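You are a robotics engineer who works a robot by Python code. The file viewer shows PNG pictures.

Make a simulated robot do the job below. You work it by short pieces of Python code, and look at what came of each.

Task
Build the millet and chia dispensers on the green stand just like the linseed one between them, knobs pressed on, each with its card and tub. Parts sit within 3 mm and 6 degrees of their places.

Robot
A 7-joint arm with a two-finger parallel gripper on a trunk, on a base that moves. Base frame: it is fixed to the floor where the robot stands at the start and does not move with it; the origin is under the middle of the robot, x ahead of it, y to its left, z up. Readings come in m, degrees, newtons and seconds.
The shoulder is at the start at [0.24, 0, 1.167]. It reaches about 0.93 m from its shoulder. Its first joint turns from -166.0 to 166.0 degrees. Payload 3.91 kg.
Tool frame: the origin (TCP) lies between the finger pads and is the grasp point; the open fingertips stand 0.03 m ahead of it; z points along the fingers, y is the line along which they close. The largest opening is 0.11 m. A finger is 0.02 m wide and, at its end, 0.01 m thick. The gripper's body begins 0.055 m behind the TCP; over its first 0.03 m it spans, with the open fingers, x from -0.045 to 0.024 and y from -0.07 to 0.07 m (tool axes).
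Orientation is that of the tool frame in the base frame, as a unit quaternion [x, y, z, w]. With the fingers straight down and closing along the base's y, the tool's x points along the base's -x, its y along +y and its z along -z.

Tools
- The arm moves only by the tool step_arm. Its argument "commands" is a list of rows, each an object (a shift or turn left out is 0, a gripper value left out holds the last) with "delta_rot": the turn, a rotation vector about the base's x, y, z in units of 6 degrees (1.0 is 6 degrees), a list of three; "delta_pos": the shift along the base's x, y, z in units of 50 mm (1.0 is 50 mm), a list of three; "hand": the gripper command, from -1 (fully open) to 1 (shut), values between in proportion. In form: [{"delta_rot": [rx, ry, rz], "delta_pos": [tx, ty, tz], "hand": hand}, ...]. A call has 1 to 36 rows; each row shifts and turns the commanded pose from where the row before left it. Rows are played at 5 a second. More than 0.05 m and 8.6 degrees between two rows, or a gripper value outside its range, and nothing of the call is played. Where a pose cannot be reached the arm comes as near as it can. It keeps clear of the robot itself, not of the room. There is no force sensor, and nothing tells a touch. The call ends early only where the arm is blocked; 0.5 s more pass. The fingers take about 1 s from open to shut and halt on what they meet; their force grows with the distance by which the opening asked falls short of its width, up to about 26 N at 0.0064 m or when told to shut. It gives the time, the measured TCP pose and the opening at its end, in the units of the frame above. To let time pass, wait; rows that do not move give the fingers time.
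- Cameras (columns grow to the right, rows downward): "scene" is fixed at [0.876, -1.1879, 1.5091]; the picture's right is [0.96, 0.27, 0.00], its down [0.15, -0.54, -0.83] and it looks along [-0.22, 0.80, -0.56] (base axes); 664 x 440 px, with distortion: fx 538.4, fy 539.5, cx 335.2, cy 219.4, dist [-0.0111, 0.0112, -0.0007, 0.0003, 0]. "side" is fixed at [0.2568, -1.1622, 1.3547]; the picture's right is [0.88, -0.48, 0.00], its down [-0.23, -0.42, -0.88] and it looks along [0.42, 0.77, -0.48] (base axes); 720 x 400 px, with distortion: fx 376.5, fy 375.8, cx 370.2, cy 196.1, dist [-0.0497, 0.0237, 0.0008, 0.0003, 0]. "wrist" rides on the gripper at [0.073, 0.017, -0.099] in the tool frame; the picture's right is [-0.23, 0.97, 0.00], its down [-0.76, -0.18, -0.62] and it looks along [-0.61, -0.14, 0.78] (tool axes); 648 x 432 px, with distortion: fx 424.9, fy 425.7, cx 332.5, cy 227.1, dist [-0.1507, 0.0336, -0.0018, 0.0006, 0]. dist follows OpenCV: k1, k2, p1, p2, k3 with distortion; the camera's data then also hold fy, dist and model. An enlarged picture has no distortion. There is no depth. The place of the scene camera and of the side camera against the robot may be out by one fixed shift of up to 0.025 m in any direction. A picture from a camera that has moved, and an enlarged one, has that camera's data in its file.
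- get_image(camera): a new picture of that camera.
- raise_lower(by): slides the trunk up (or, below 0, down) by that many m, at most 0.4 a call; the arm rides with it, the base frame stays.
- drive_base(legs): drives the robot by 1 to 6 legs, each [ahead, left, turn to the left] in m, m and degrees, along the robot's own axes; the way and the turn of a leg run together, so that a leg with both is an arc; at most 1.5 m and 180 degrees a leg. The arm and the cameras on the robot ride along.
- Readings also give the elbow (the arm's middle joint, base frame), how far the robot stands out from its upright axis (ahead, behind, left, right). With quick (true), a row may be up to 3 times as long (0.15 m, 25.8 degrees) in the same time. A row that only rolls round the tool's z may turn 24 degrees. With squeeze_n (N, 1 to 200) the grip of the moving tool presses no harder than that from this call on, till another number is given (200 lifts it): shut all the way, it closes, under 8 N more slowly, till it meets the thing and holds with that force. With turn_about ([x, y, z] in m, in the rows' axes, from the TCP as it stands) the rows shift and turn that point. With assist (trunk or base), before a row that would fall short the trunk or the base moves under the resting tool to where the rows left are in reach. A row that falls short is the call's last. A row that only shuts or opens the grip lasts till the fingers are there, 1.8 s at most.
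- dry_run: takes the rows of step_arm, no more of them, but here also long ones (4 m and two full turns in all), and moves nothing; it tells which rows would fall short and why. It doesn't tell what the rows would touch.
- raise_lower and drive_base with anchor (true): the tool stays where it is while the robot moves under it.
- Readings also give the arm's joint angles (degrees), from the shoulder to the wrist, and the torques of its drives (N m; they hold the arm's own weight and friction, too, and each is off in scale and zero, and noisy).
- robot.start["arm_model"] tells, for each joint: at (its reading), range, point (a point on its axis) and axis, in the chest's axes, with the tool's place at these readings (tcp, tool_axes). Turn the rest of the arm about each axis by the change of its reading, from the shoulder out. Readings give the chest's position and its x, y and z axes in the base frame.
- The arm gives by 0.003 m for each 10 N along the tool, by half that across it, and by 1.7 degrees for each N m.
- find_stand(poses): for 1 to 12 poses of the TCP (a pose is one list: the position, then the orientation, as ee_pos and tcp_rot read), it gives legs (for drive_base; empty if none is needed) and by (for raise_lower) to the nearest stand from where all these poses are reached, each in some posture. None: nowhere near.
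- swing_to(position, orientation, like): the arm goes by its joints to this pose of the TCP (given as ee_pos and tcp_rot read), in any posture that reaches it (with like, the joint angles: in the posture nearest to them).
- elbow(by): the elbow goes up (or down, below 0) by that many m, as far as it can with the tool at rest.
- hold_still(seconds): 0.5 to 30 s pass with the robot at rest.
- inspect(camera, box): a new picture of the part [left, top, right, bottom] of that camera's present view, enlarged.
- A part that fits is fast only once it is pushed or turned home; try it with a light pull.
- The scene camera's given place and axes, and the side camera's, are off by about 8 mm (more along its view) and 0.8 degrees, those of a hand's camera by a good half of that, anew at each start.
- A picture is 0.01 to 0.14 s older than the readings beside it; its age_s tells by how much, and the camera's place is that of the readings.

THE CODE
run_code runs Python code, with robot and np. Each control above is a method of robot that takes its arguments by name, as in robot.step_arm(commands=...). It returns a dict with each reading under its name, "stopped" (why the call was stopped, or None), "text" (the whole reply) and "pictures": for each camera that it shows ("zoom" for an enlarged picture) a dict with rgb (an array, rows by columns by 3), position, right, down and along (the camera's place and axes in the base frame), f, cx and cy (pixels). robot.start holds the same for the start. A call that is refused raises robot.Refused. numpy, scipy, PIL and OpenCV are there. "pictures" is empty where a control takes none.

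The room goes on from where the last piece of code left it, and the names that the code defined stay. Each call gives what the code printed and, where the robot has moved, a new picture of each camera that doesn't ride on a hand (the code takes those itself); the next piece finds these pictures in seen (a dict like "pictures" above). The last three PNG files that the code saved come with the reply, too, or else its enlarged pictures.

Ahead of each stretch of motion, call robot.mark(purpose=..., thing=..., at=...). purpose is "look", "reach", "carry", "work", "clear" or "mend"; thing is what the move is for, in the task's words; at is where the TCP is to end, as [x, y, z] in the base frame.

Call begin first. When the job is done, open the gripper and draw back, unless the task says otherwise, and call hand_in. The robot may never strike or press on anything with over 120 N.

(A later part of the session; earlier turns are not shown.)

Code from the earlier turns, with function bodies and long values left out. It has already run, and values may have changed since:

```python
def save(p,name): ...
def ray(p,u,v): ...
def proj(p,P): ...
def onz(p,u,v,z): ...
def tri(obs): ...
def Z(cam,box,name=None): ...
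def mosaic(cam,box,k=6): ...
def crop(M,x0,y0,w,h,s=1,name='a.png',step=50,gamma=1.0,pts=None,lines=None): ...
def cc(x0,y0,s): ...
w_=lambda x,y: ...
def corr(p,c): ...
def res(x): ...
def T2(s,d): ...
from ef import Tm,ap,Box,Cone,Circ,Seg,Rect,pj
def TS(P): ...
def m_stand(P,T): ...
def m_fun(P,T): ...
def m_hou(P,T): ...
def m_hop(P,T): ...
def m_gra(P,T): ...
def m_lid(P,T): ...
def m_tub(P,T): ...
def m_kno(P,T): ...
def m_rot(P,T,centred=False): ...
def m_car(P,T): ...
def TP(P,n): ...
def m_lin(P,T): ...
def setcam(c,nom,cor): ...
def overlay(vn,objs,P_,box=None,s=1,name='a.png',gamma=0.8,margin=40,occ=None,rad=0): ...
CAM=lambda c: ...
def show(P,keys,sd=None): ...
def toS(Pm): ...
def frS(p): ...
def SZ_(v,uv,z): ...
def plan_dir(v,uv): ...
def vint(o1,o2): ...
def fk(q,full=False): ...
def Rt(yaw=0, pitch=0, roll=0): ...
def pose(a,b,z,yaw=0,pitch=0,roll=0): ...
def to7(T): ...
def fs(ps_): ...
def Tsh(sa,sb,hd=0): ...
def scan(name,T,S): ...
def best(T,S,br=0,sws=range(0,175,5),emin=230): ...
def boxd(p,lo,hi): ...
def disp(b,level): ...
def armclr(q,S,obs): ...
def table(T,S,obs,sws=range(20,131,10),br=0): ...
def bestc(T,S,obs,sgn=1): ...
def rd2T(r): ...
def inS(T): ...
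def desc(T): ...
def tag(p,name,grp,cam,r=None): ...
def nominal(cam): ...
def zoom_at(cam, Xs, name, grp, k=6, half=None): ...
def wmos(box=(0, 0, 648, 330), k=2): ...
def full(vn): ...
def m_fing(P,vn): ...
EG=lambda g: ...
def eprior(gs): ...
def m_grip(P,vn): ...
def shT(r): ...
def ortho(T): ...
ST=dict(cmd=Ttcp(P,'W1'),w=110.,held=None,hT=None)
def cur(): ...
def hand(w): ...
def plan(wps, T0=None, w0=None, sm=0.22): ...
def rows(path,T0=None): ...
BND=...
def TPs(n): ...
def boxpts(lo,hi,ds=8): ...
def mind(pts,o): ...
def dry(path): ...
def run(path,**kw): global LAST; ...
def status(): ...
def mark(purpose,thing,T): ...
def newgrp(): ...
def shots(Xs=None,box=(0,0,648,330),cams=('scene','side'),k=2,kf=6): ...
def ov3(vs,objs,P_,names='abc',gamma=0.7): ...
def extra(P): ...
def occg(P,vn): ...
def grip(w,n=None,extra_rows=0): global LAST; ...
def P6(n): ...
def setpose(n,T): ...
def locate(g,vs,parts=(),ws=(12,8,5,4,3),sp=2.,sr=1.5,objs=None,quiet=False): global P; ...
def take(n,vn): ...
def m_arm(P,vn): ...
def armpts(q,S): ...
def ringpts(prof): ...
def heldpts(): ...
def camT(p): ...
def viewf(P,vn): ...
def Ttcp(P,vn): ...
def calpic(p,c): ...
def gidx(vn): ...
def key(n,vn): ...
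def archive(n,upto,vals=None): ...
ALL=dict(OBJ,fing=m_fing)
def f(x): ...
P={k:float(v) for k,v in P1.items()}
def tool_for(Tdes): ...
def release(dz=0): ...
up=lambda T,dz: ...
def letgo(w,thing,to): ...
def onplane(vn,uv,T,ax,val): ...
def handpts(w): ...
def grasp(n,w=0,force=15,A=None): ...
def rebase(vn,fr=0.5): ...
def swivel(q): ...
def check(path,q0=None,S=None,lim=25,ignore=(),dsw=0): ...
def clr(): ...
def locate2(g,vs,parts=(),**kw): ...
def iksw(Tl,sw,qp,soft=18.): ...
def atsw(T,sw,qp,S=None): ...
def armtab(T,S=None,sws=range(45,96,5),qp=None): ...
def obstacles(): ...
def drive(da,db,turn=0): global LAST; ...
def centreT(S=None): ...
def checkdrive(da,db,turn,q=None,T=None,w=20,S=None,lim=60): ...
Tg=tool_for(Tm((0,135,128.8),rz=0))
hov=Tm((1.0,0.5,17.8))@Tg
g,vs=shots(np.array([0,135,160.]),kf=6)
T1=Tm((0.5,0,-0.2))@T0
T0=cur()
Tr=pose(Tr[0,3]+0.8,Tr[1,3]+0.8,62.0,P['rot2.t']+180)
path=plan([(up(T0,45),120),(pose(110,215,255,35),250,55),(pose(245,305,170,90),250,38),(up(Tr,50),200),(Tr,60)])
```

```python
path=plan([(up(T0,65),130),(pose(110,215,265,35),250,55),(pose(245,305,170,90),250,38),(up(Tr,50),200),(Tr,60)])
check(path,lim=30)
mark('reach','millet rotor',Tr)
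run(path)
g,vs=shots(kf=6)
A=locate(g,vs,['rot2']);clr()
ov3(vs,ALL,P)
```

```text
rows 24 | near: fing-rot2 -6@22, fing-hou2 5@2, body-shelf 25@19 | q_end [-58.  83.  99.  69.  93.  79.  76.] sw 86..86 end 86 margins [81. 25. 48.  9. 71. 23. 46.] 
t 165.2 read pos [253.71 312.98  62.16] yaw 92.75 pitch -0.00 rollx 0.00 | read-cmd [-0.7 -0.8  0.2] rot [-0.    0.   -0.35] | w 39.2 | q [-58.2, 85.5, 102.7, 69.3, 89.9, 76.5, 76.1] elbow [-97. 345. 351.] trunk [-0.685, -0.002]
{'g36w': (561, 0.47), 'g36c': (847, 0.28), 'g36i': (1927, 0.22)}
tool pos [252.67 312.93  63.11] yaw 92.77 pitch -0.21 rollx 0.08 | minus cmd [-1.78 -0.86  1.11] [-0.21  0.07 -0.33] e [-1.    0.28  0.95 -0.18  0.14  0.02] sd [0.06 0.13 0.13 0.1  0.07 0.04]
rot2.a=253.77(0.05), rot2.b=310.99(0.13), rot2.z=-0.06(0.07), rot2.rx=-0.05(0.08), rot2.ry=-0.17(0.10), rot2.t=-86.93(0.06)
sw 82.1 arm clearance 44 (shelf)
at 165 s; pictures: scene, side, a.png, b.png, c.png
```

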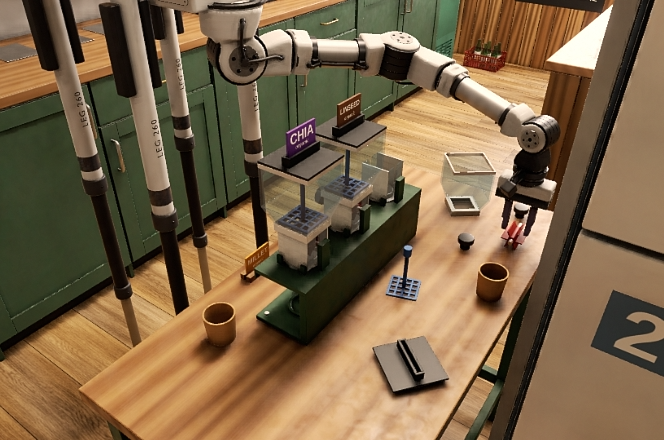

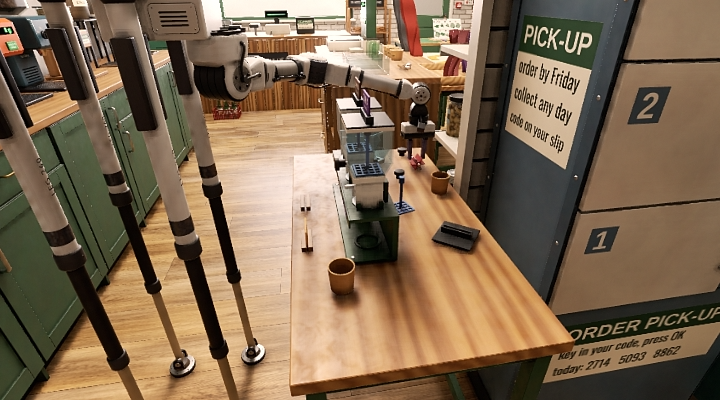

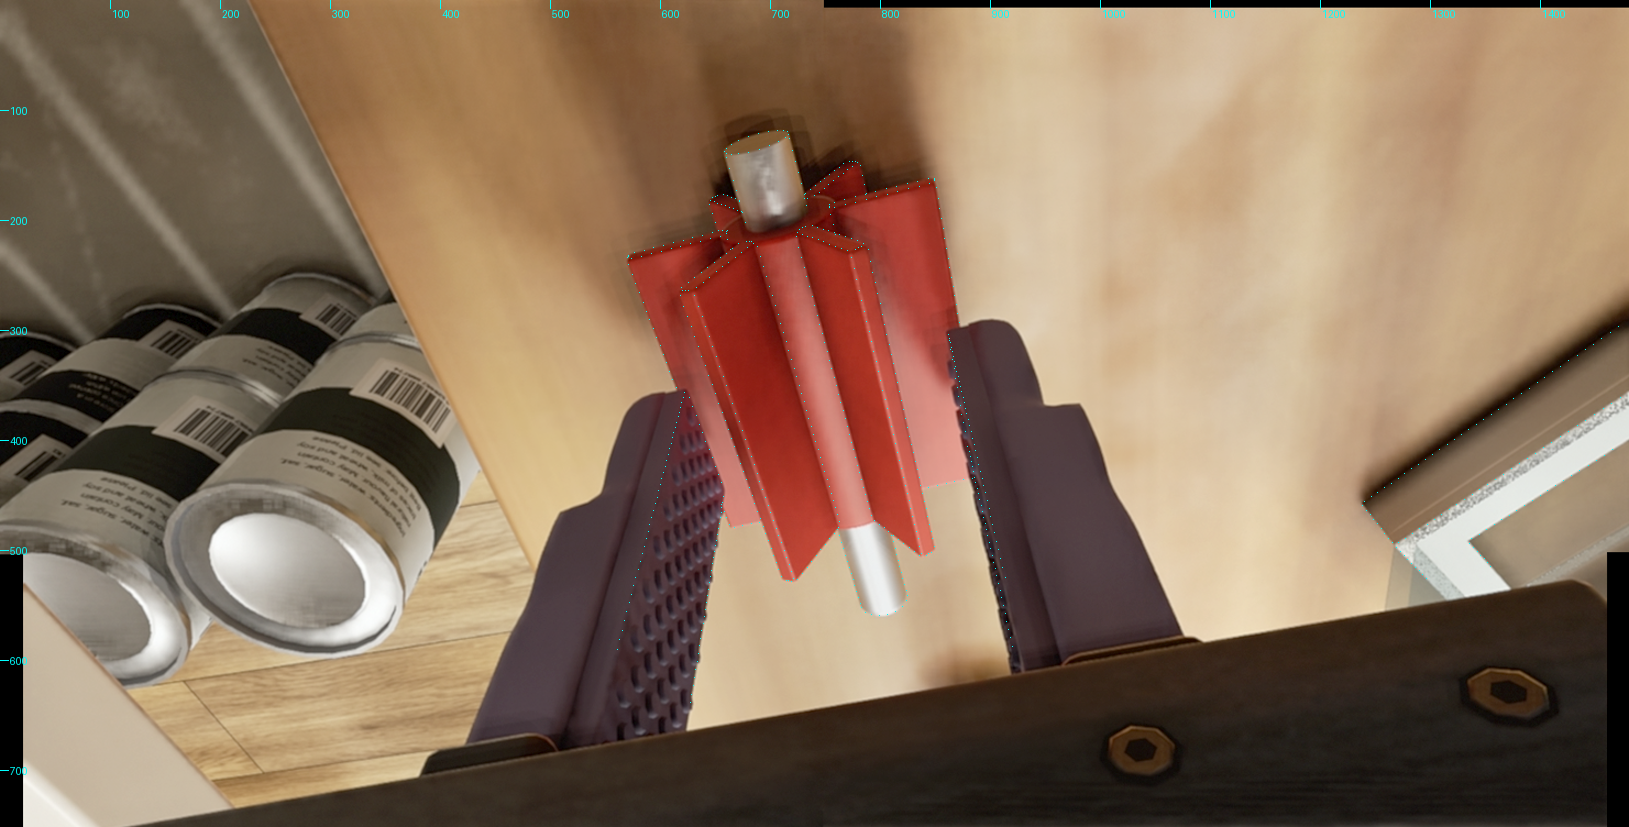

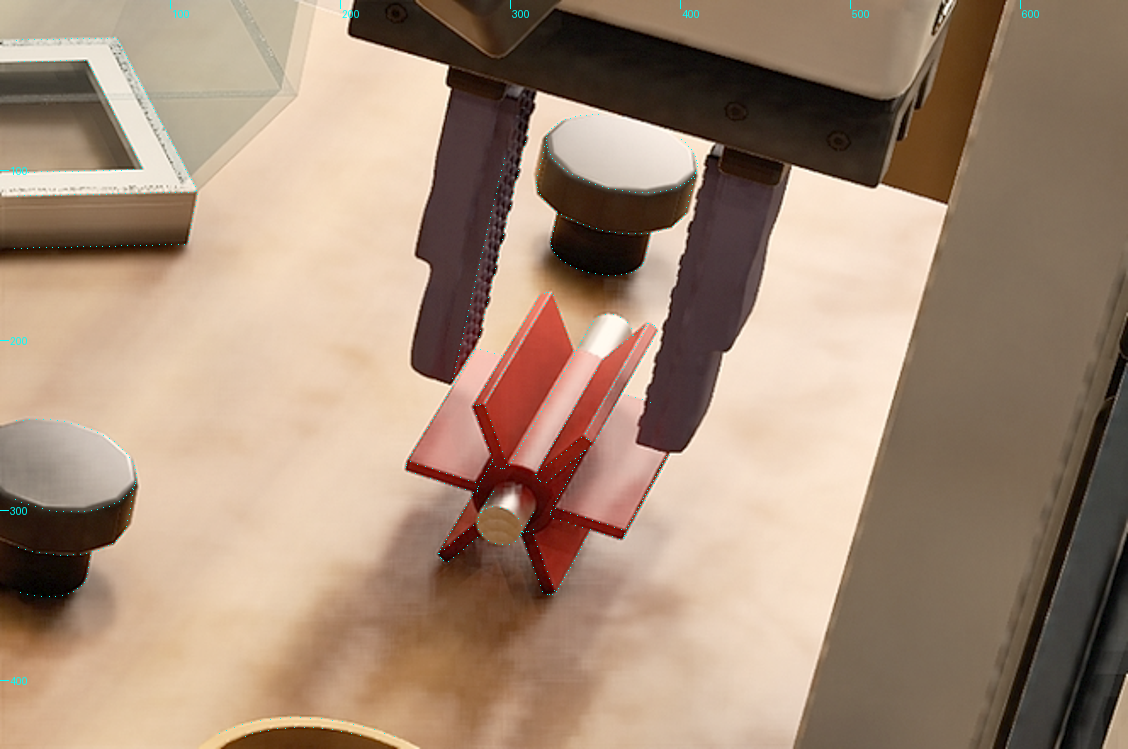

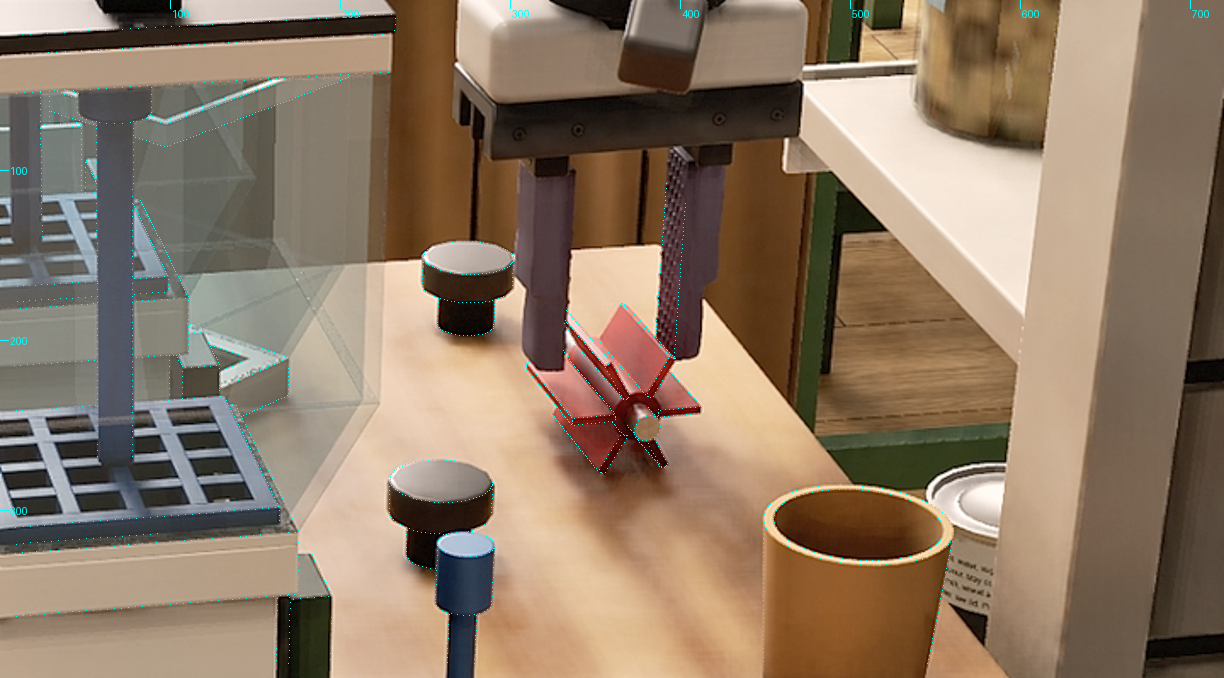

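```python
T0=cur();T1=Tm((0.9,0,0))@T0
run([(T1,32)])
A2=Tm((0.9,0,0))@A
grasp('rot2',0,12,A=A2)
print(np.round(ST['hT'],2))
T0=cur()
Tg=tool_for(Tm((-0.6,135.1,147.4),rz=0));print(desc(Tg))
hov=Tm((0.7,1.0,60))@Tg
path=plan([(up(T0,40),120),(pose(225,290,190,105),250),(pose(60,190,300,175),250),(Tm((0,3,25))@hov,200),(hov,60)])
check(path,lim=40);dry(path)
```

```text
t 166.4 read pos [256.12 311.81  63.16] yaw 92.84 pitch 0.16 rollx 0.02 | read-cmd [ 0.8 -2.   1.2] rot [ 0.16  0.03 -0.26] | w 36.7 | q [-57.9, 85.4, 102.7, 68.8, 89.8, 76.5, 76.0] elbow [-94. 345. 350.] trunk [-0.685, -0.002]
t 167.4 read pos [256.09 311.9   63.06] yaw 92.91 pitch 0.16 rollx 0.02 | read-cmd [ 0.7 -1.9  1.1] rot [ 0.16  0.03 -0.19] | w 25.7 | q [-57.9, 85.4, 102.7, 68.8, 89.8, 76.5, 76.0] elbow [-94. 345. 350.] trunk [-0.685, -0.002]
[[ 1.   -0.01  0.    1.72]
 [-0.01 -1.    0.   -0.2 ]
 [ 0.   -0.   -1.   63.18]
 [ 0.    0.    0.    1.  ]]
pos [ -2.36 134.95 210.58] yaw 179.70 pitch -0.04 rollx 0.04
rows 21 | near: held-table -0@0, held-hou2 3@20, body-shelf 24@0, body-lin 29@20, held-posts 31@20, fing-table 33@0, fing-hou2 36@20 | q_end [-84. 103.  78. 136.  73.  89. -53.] sw 82..82 end 82 margins [79. 20. 44. 11. 74. 24. 96.] 
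dry: every row is in reach
at 167 s; pictures: scene, side
```

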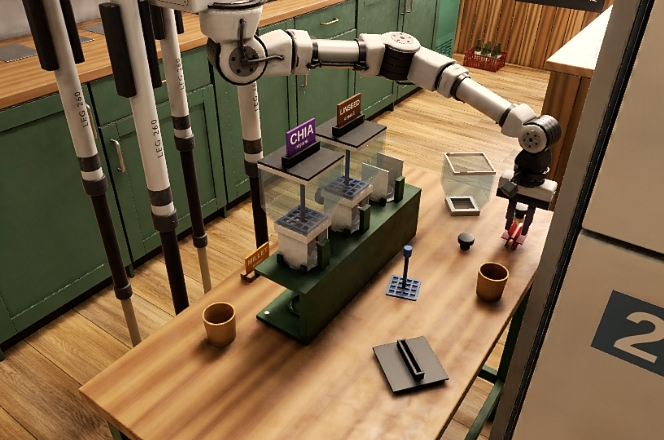

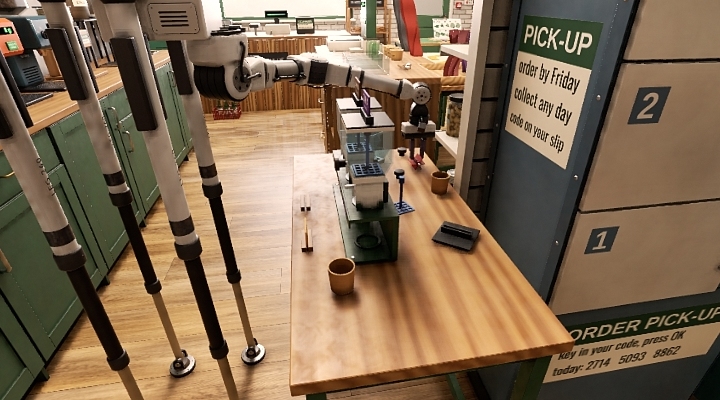

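```python
g,vs=shots(kf=6)
A=locate(g,vs,[])
Tg=tool_for(Tm((-0.6,135.1,147.4),rz=0));print(desc(Tg))
Tg=pose(*Tg[:3,3],180+(np.degrees(np.arctan2(-Tg[1,0],-Tg[0,0]))%360-180));print(desc(Tg))
assert abs(ST['hT'][2,2]+1)<0.003
hov=Tm((0.7,1.0,61))@Tg
path=plan([(up(T0,40),120),(pose(225,290,190,105),250),(pose(60,190,300,175),250),(Tm((0,3,25))@hov,200),(hov,60)])
mark('carry','millet rotor',Tg)
run(path)
g,vs=shots(np.array([0,135,200.]),kf=6)
A=locate(g,vs,['hou2']);clr()
ov3(vs,ALL,P)
```

```text
{'g37w': (473, 0.43), 'g37c': (781, 0.31), 'g37i': (1881, 0.21)}
tool pos [254.48 312.89  63.13] yaw 93.00 pitch -0.04 rollx 0.03 | minus cmd [-0.87 -0.89  1.13] [-0.04  0.03 -0.11] e [-1.2   1.46  0.07 -0.19  0.07  0.08] sd [0.06 0.13 0.14 0.11 0.08 0.05]
rot2.a=254.01(0.05), rot2.b=310.93(0.13), rot2.z=0.15(0.07), rot2.rx=-0.70(0.09), rot2.ry=-0.09(0.11), rot2.t=-87.09(0.06)
in hand [ 1.89  0.54 62.98] z axis [-0.001 -0.012 -1.   ] x axis [ 1.     0.002 -0.001]
pos [ -2.44 134.91 210.39] yaw -179.91 pitch 0.05 rollx -0.66
pos [ -2.44 134.91 210.39] yaw -179.91 pitch -0.00 rollx 0.00
t 171.8 read pos [ -2.24 135.84 272.76] yaw -179.99 pitch 0.15 rollx -0.21 | read-cmd [-0.5 -0.1  1.4] rot [ 0.21  0.15 -0.08] | w 25.7 | q [-85.1, 108.4, 80.2, 136.4, 70.3, 83.5, -51.3] elbow [-254.  395.  509.] trunk [-0.685, -0.002]
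{'g38w': (1275, 0.48), 'g38c': (1438, 0.3), 'g38i': (2360, 0.27)}
tool pos [ -2.62 135.39 273.32] yaw -179.99 pitch 0.19 rollx -0.12 | minus cmd [-0.89 -0.52  1.93] [ 0.12  0.19 -0.08] e [-0.51 -0.3   0.55 -0.07  0.06 -0.  ] sd [0.05 0.06 0.05 0.02 0.02 0.01]
hou2.a=-0.23(0.06), hou2.b=135.55(0.06), hou2.z=128.95(0.07), hou2.rx=0.10(0.05), hou2.ry=0.08(0.07), hou2.t=-0.41(0.05)
rot2.a=-0.90(0.06), rot2.b=135.07(0.07), rot2.z=210.26(0.05), rot2.rx=-0.45(0.09), rot2.ry=0.11(0.08), rot2.t=-0.04(0.06)
in hand [ 1.93  0.44 63.05] z axis [-0.001 -0.01  -1.   ] x axis [ 1.     0.001 -0.001]
sw 76.0 arm clearance 61 (lin)
at 172 s; pictures: scene, side, a.png, b.png, c.png
```

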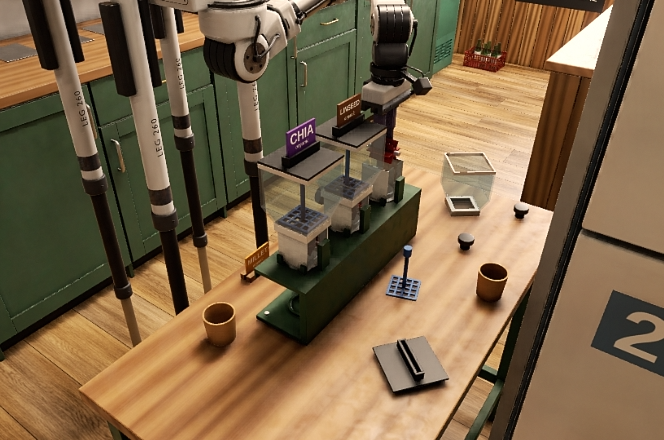

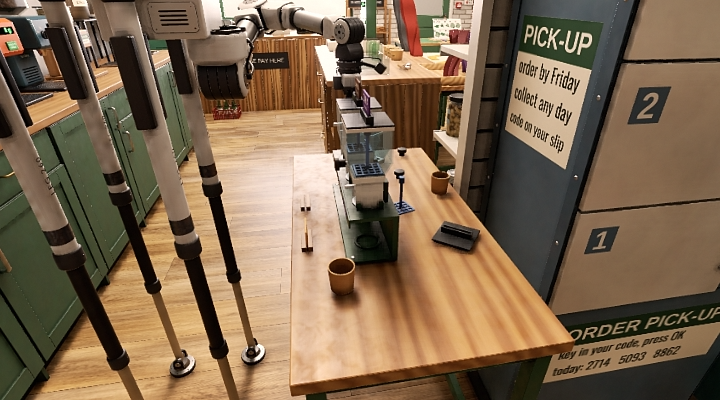

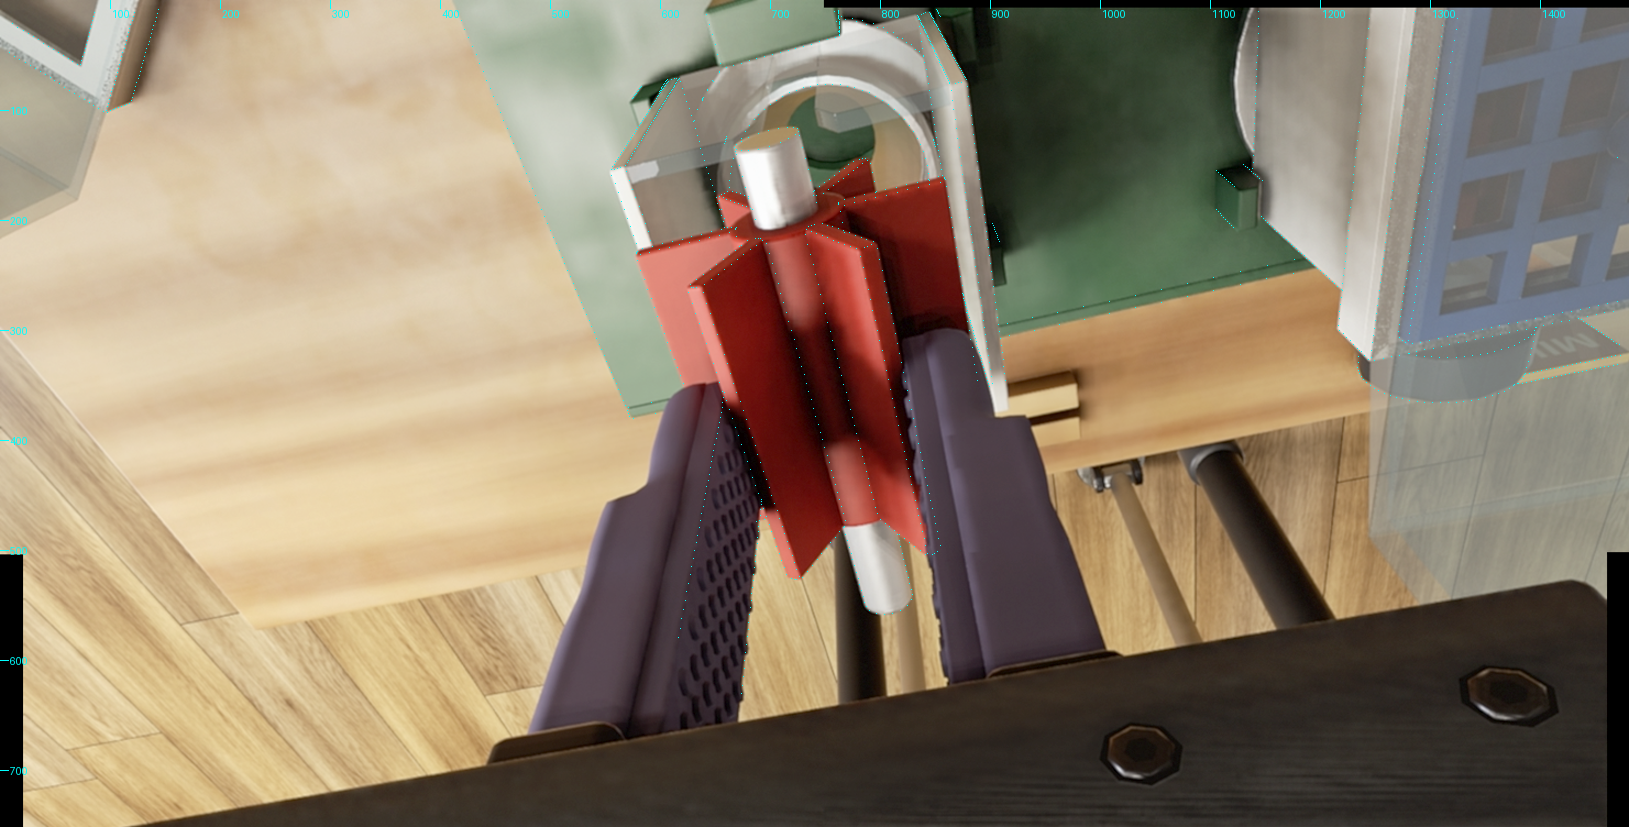

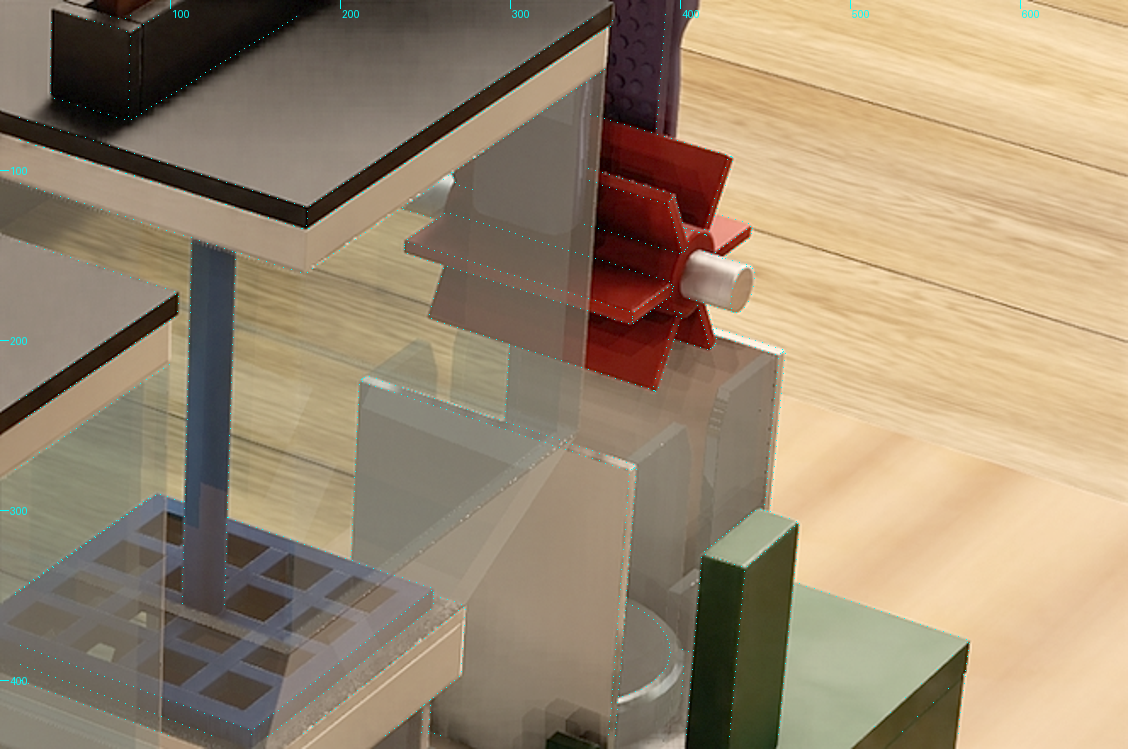

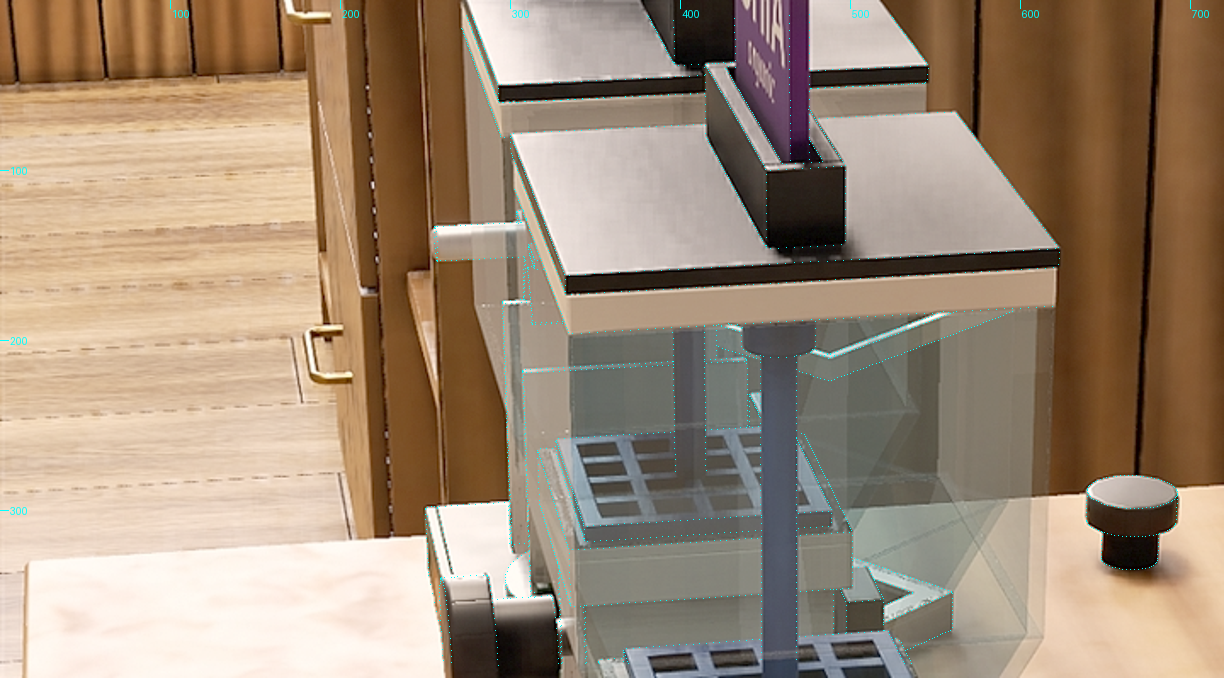

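```python
T0=cur();T1=Tm((0.4,0.3,-62.2))@T0;T1[:3,:3]=Tm(rz=-0.3)[:3,:3]@T1[:3,:3]
path=plan([(up(T1,55),30),(up(T1,4),35),(T1,10)])
check(path,lim=10);run(path)
g,vs=shots(np.array([0,135,180.]),kf=6)
A=locate(g,vs,['hou2']);clr()
ov3(vs[:2],ALL,P)
```

```text
rows 15 | near: held-hou2 -30@12, fing-hou2 -19@12, held-posts 0@9, held-fun2 7@14, held-pegs 8@14 | q_end [-83. 104.  90. 138.  81.  80. -53.] sw 77..77 end 77 margins [ 79.  17.  57.   9.  83.  31. 119.] 
t 175.1 read pos [ -2.31 136.03 210.56] yaw -179.99 pitch 0.15 rollx -0.21 | read-cmd [-1.  -0.2  1.4] rot [0.21 0.15 0.22] | w 25.7 | q [-83.1, 105.2, 90.7, 138.3, 80.3, 78.5, -53.6] elbow [-239.  398.  486.] trunk [-0.685, -0.002]
{'g39w': (1065, 0.56), 'g39c': (1432, 0.32), 'g39i': (2369, 0.27)}
tool pos [ -1.99 135.72 210.84] yaw -179.94 pitch 0.22 rollx -0.01 | minus cmd [-0.66 -0.49  1.65] [0.01 0.22 0.27] e [ 0.2  -0.39  0.28 -0.17  0.13  0.04] sd [0.04 0.04 0.04 0.03 0.02 0.02]
hou2.a=-0.26(0.06), hou2.b=135.63(0.05), hou2.z=128.89(0.05), hou2.rx=-0.01(0.05), hou2.ry=0.00(0.06), hou2.t=-0.33(0.06)
rot2.a=-0.18(0.07), rot2.b=135.27(0.08), rot2.z=148.00(0.08), rot2.rx=-0.54(0.11), rot2.ry=0.00(0.11), rot2.t=-0.03(0.06)
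in hand [ 2.06  0.47 62.83] z axis [-0.004 -0.009 -1.   ] x axis [ 1.     0.002 -0.004]
sw 75.5 arm clearance 48 (lin)
at 175 s; pictures: scene, side, a.png, b.png
```

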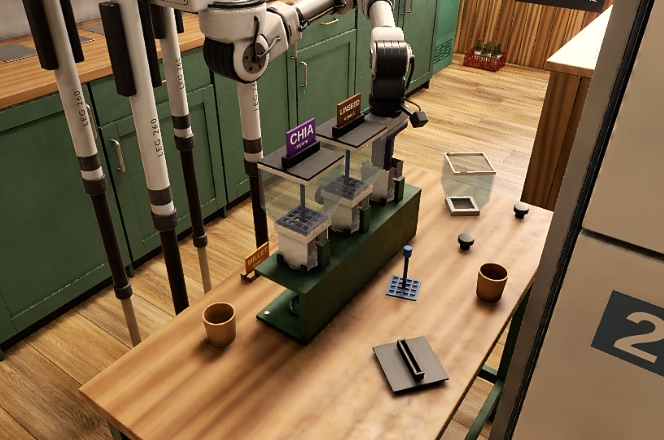

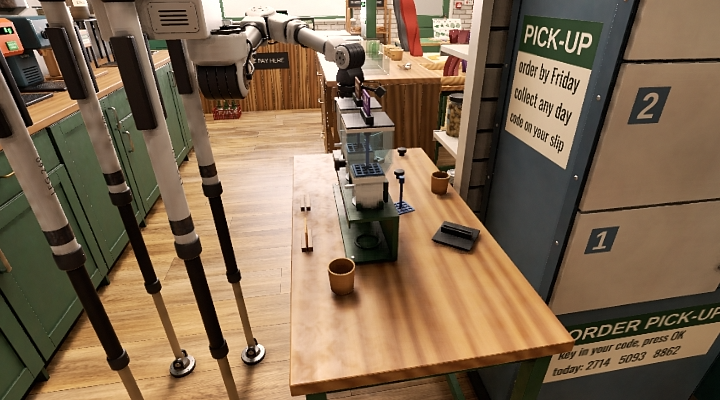

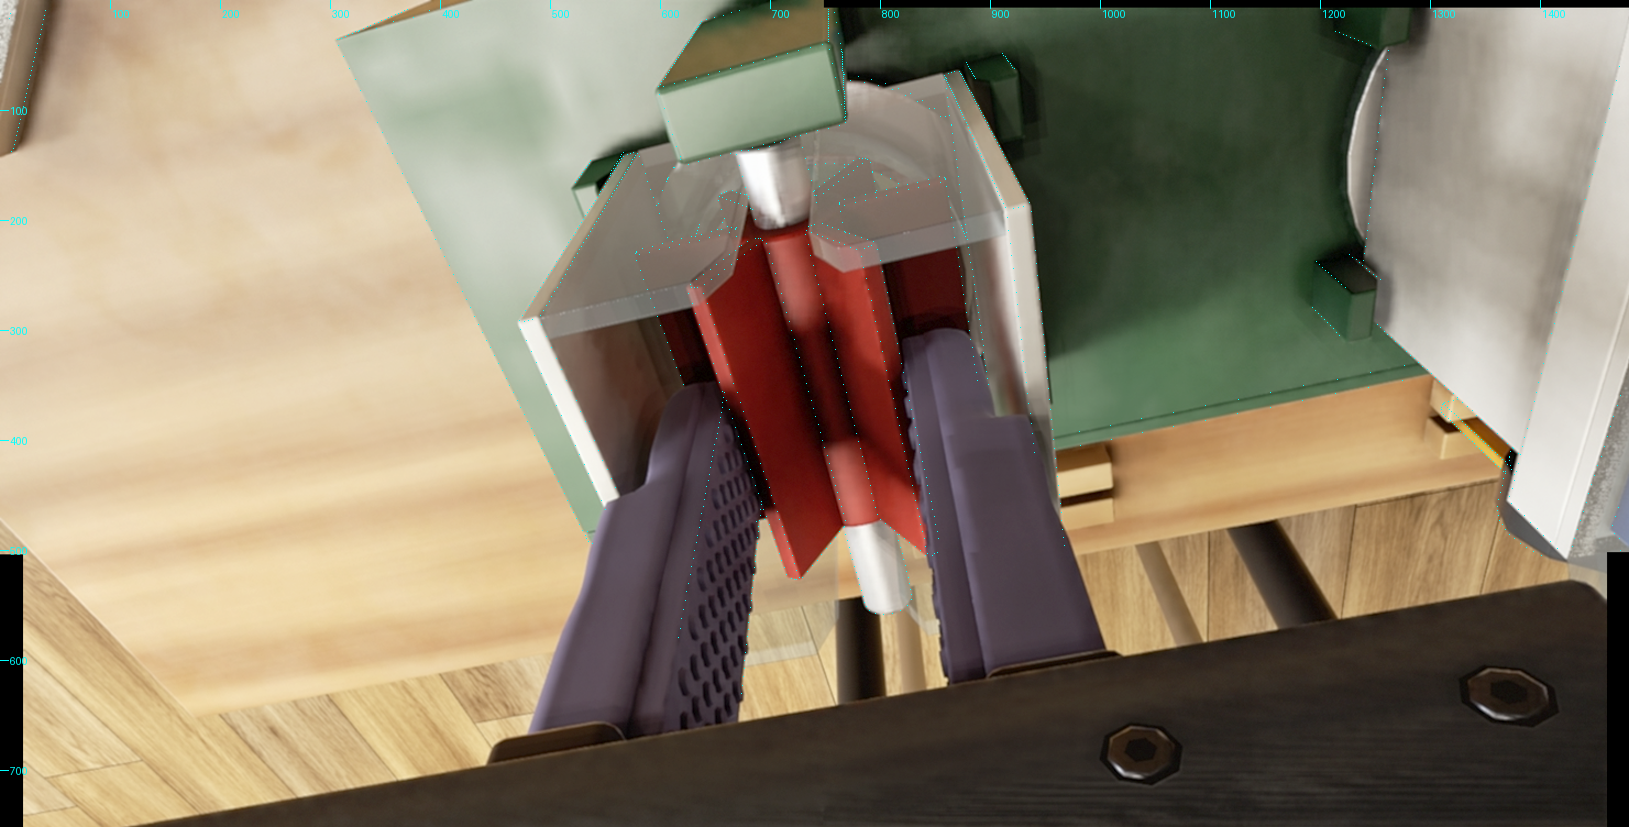

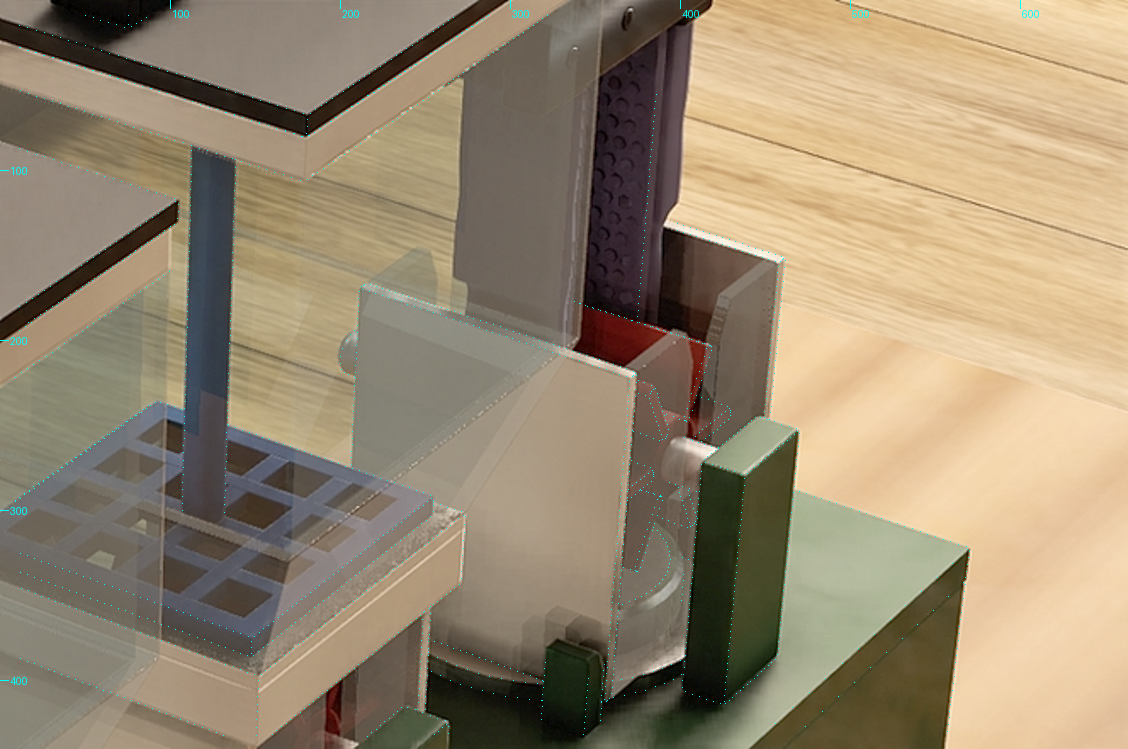

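```python
T0=cur();T1=up(T0,-0.5)
run([(T1,ST['w'])])
letgo(30.5,'millet rotor',up(T1,45))
g,vs=shots(np.array([0,135,180.]),kf=6)
A=locate(g,vs,['hou2','rot2'])
print(BND['gra'],BND['hop'])
for z in(323,400,448):
    print(z,armtab(pose(0,135,z,180),sws=range(40,120,8)))
for p in(15,25):
    print(p,armtab(pose(0,135,448,0,p,180),sws=range(40,120,8)))
print('gra',armtab(pose(125.8,28.3,116,180),sws=range(40,120,8)))
print('hop',armtab(pose(99.5,378.4,134,218),sws=range(40,120,8)))
```

```text
t 175.8 read pos [ -2.46 135.87 210.46] yaw -179.99 pitch 0.13 rollx -0.09 | read-cmd [-1.1 -0.3  1.8] rot [0.09 0.13 0.22] | w 25.7 | q [-83.3, 105.1, 90.9, 138.3, 80.4, 78.4, -53.5] elbow [-239.  399.  482.] trunk [-0.685, -0.002]
t 177.0 read pos [ -2.11 135.46 210.56] yaw 179.45 pitch 0.13 rollx -0.09 | read-cmd [-0.8 -0.8  1.9] rot [ 0.09  0.13 -0.34] | w 32.9 | q [-83.1, 105.1, 90.8, 138.3, 80.4, 78.5, -53.1] elbow [-239.  399.  481.] trunk [-0.685, -0.002]
{'g40w': (988, 0.59), 'g40c': (1396, 0.32), 'g40i': (2360, 0.27)}
tool pos [ -2.18 135.94 210.09] yaw 179.57 pitch 0.24 rollx -0.02 | minus cmd [-0.84 -0.27  1.4 ] [ 0.02  0.24 -0.22] e [ 0.09  0.48 -0.47 -0.04  0.13  0.12] sd [0.04 0.04 0.04 0.03 0.02 0.02]
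hou2.a=-0.26(0.06), hou2.b=135.71(0.05), hou2.z=128.88(0.06), hou2.rx=-0.00(0.05), hou2.ry=0.03(0.06), hou2.t=-0.02(0.06)
rot2.a=-0.39(0.09), rot2.b=135.05(0.10), rot2.z=146.99(0.08), rot2.rx=-2.62(0.15), rot2.ry=-0.03(0.12), rot2.t=-0.10(0.08)
[([-31, -31, 0], [31, 31, 4]), ([-8, -8, 0], [8, 8, 103])] [([-49.2, -49.2, 45], [49.2, 49.2, 130]), ([-42, -42, 28], [42, 42, 45]), ([-35.2, -35.2, 0], [35.2, 35.2, 28])]
323 40:m-19 c74 | 48:m-12 c74 | 56:m-4 c74 | 64:m2 c74 | 72:m9 c74 | 80:m14 c74 | 88:m14 c74 | 96:m10 c74 | 104:m3 c74 | 112:m-3 c74
400 40:m-21 c124 | 48:m-14 c124 | 56:m-7 c124 | 64:m-1 c124 | 72:m5 c124 | 80:m11 c124 | 88:m11 c124 | 96:m5 c124 | 104:m0 c124 | 112:m-6 c124
448 40:m-21 c164 | 48:m-15 c164 | 56:m-9 c164 | 64:m-3 c164 | 72:m2 c164 | 80:m8 c164 | 88:m8 c164 | 96:m2 c164 | 104:m-3 c164 | 112:m-9 c164
15 40:m-19 c163 | 48:m-13 c163 | 56:m-7 c163 | 64:m-1 c163 | 72:m4 c163 | 80:m9 c163 | 88:m15 c163 | 96:m12 c163 | 104:m5 c163 | 112:m-1 c163
25 40:m-16 c160 | 48:m-11 c160 | 56:m-5 c160 | 64:m0 c160 | 72:m5 c160 | 80:m11 c160 | 88:m12 c160 | 96:m12 c160 | 104:m12 c160 | 112:m4 c160
gra 40:m0 c23 | 48:m5 c22 | 56:m11 c20 | 64:m17 c19 | 72:m23 c18 | 80:m30 c17 | 88:m31 c16 | 96:m24 c15 | 104:m18 c13 | 112:m11 c11
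hop 40:m3 c77 | 48:m7 c77 | 56:m13 c77 | 64:m18 c77 | 72:m24 c77 | 80:m30 c77 | 88:m30 c77 | 96:m24 c77 | 104:m18 c77 | 112:m12 c76
at 177 s; pictures: scene, side, 603_zoom.png, 604_zoom.png, 605_zoom.png
```

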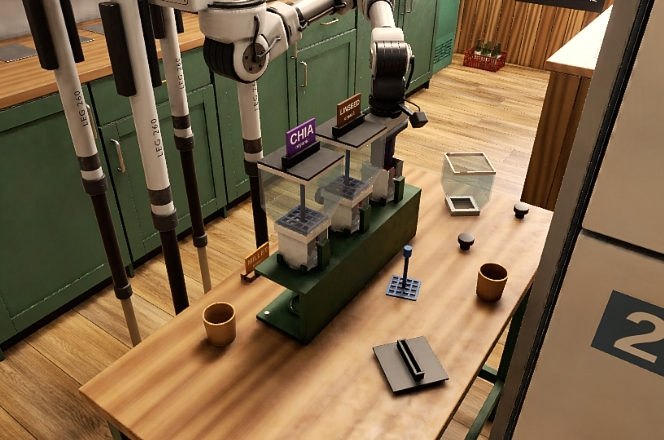

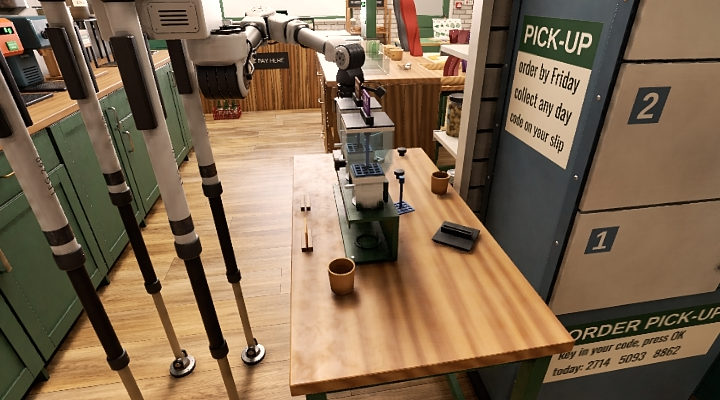

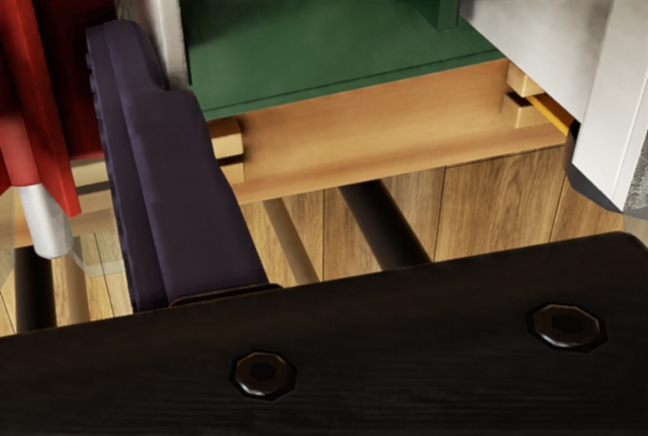

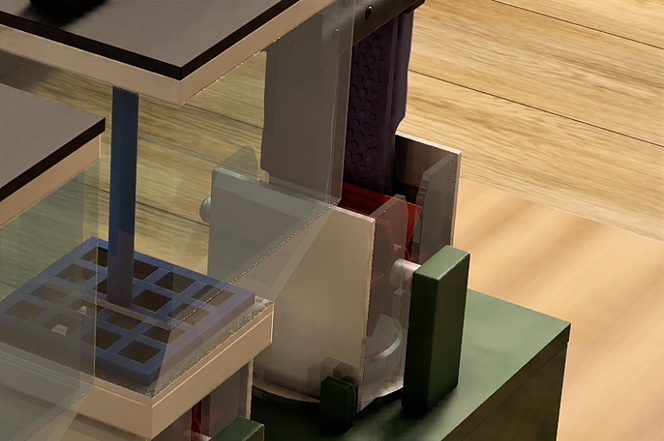

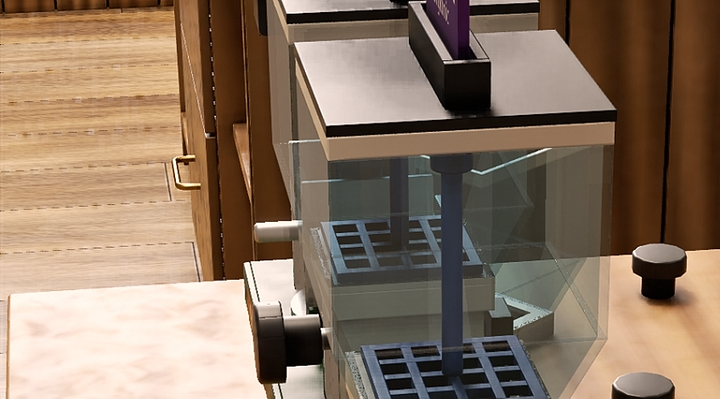

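```python
T0=cur()
Th=pose(P['hop2.a']+0.8,P['hop2.b']+0.8,133.0,P['hop2.t']+180)
path=plan([(up(T0,35),90),(up(T0,60),150),(pose(25,195,265,188),220,110),(pose(95,370,215,217),250),(up(Th,36),120)])
check(path,lim=30);dry(path)
mark('reach','millet hopper',Th)
run(path)
g,vs=shots(np.array([99,378,80.]),kf=4)
A=locate(g,vs,['hop2']);clr()
ov3(vs,ALL,P)
```

```text
rows 15 | near: fing-hou2 -16@0, fing-rot2 -9@0, fing-hop2 11@14, fing-posts 29@0, body-lin 30@0 | q_end [-86.  99. 100.  98.  82.  79. -49.] sw 76..77 end 77 margins [ 74.  16.  47.   9.  82.  32. 119.] 
dry: every row is in reach
t 180.3 read pos [ 97.45 379.4  169.66] yaw -142.10 pitch 0.38 rollx 0.17 | read-cmd [-2.8  0.2  0.7] rot [-0.37  0.19 -0.28] | w 110.2 | q [-86.0, 98.9, 100.0, 98.6, 82.3, 79.0, -48.6] elbow [-255.  412.  439.] trunk [-0.685, -0.002]
{'g41w': (1085, 0.45), 'g41c': (1510, 0.25), 'g41i': (3589, 0.2)}
tool pos [ 97.59 378.95 170.25] yaw -142.04 pitch 0.35 rollx 0.19 | minus cmd [-2.69 -0.28  1.25] [-0.36  0.16 -0.22] e [-0.01 -0.47  0.59 -0.01 -0.03  0.06] sd [0.07 0.18 0.09 0.05 0.03 0.03]
hop2.a=99.40(0.07), hop2.b=377.84(0.08), hop2.z=0.28(0.08), hop2.rx=-0.06(0.04), hop2.ry=0.08(0.03), hop2.t=38.17(0.04)
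sw 76.7 arm clearance 112 (hop2)
at 180 s; pictures: scene, side, a.png, b.png, c.png
```

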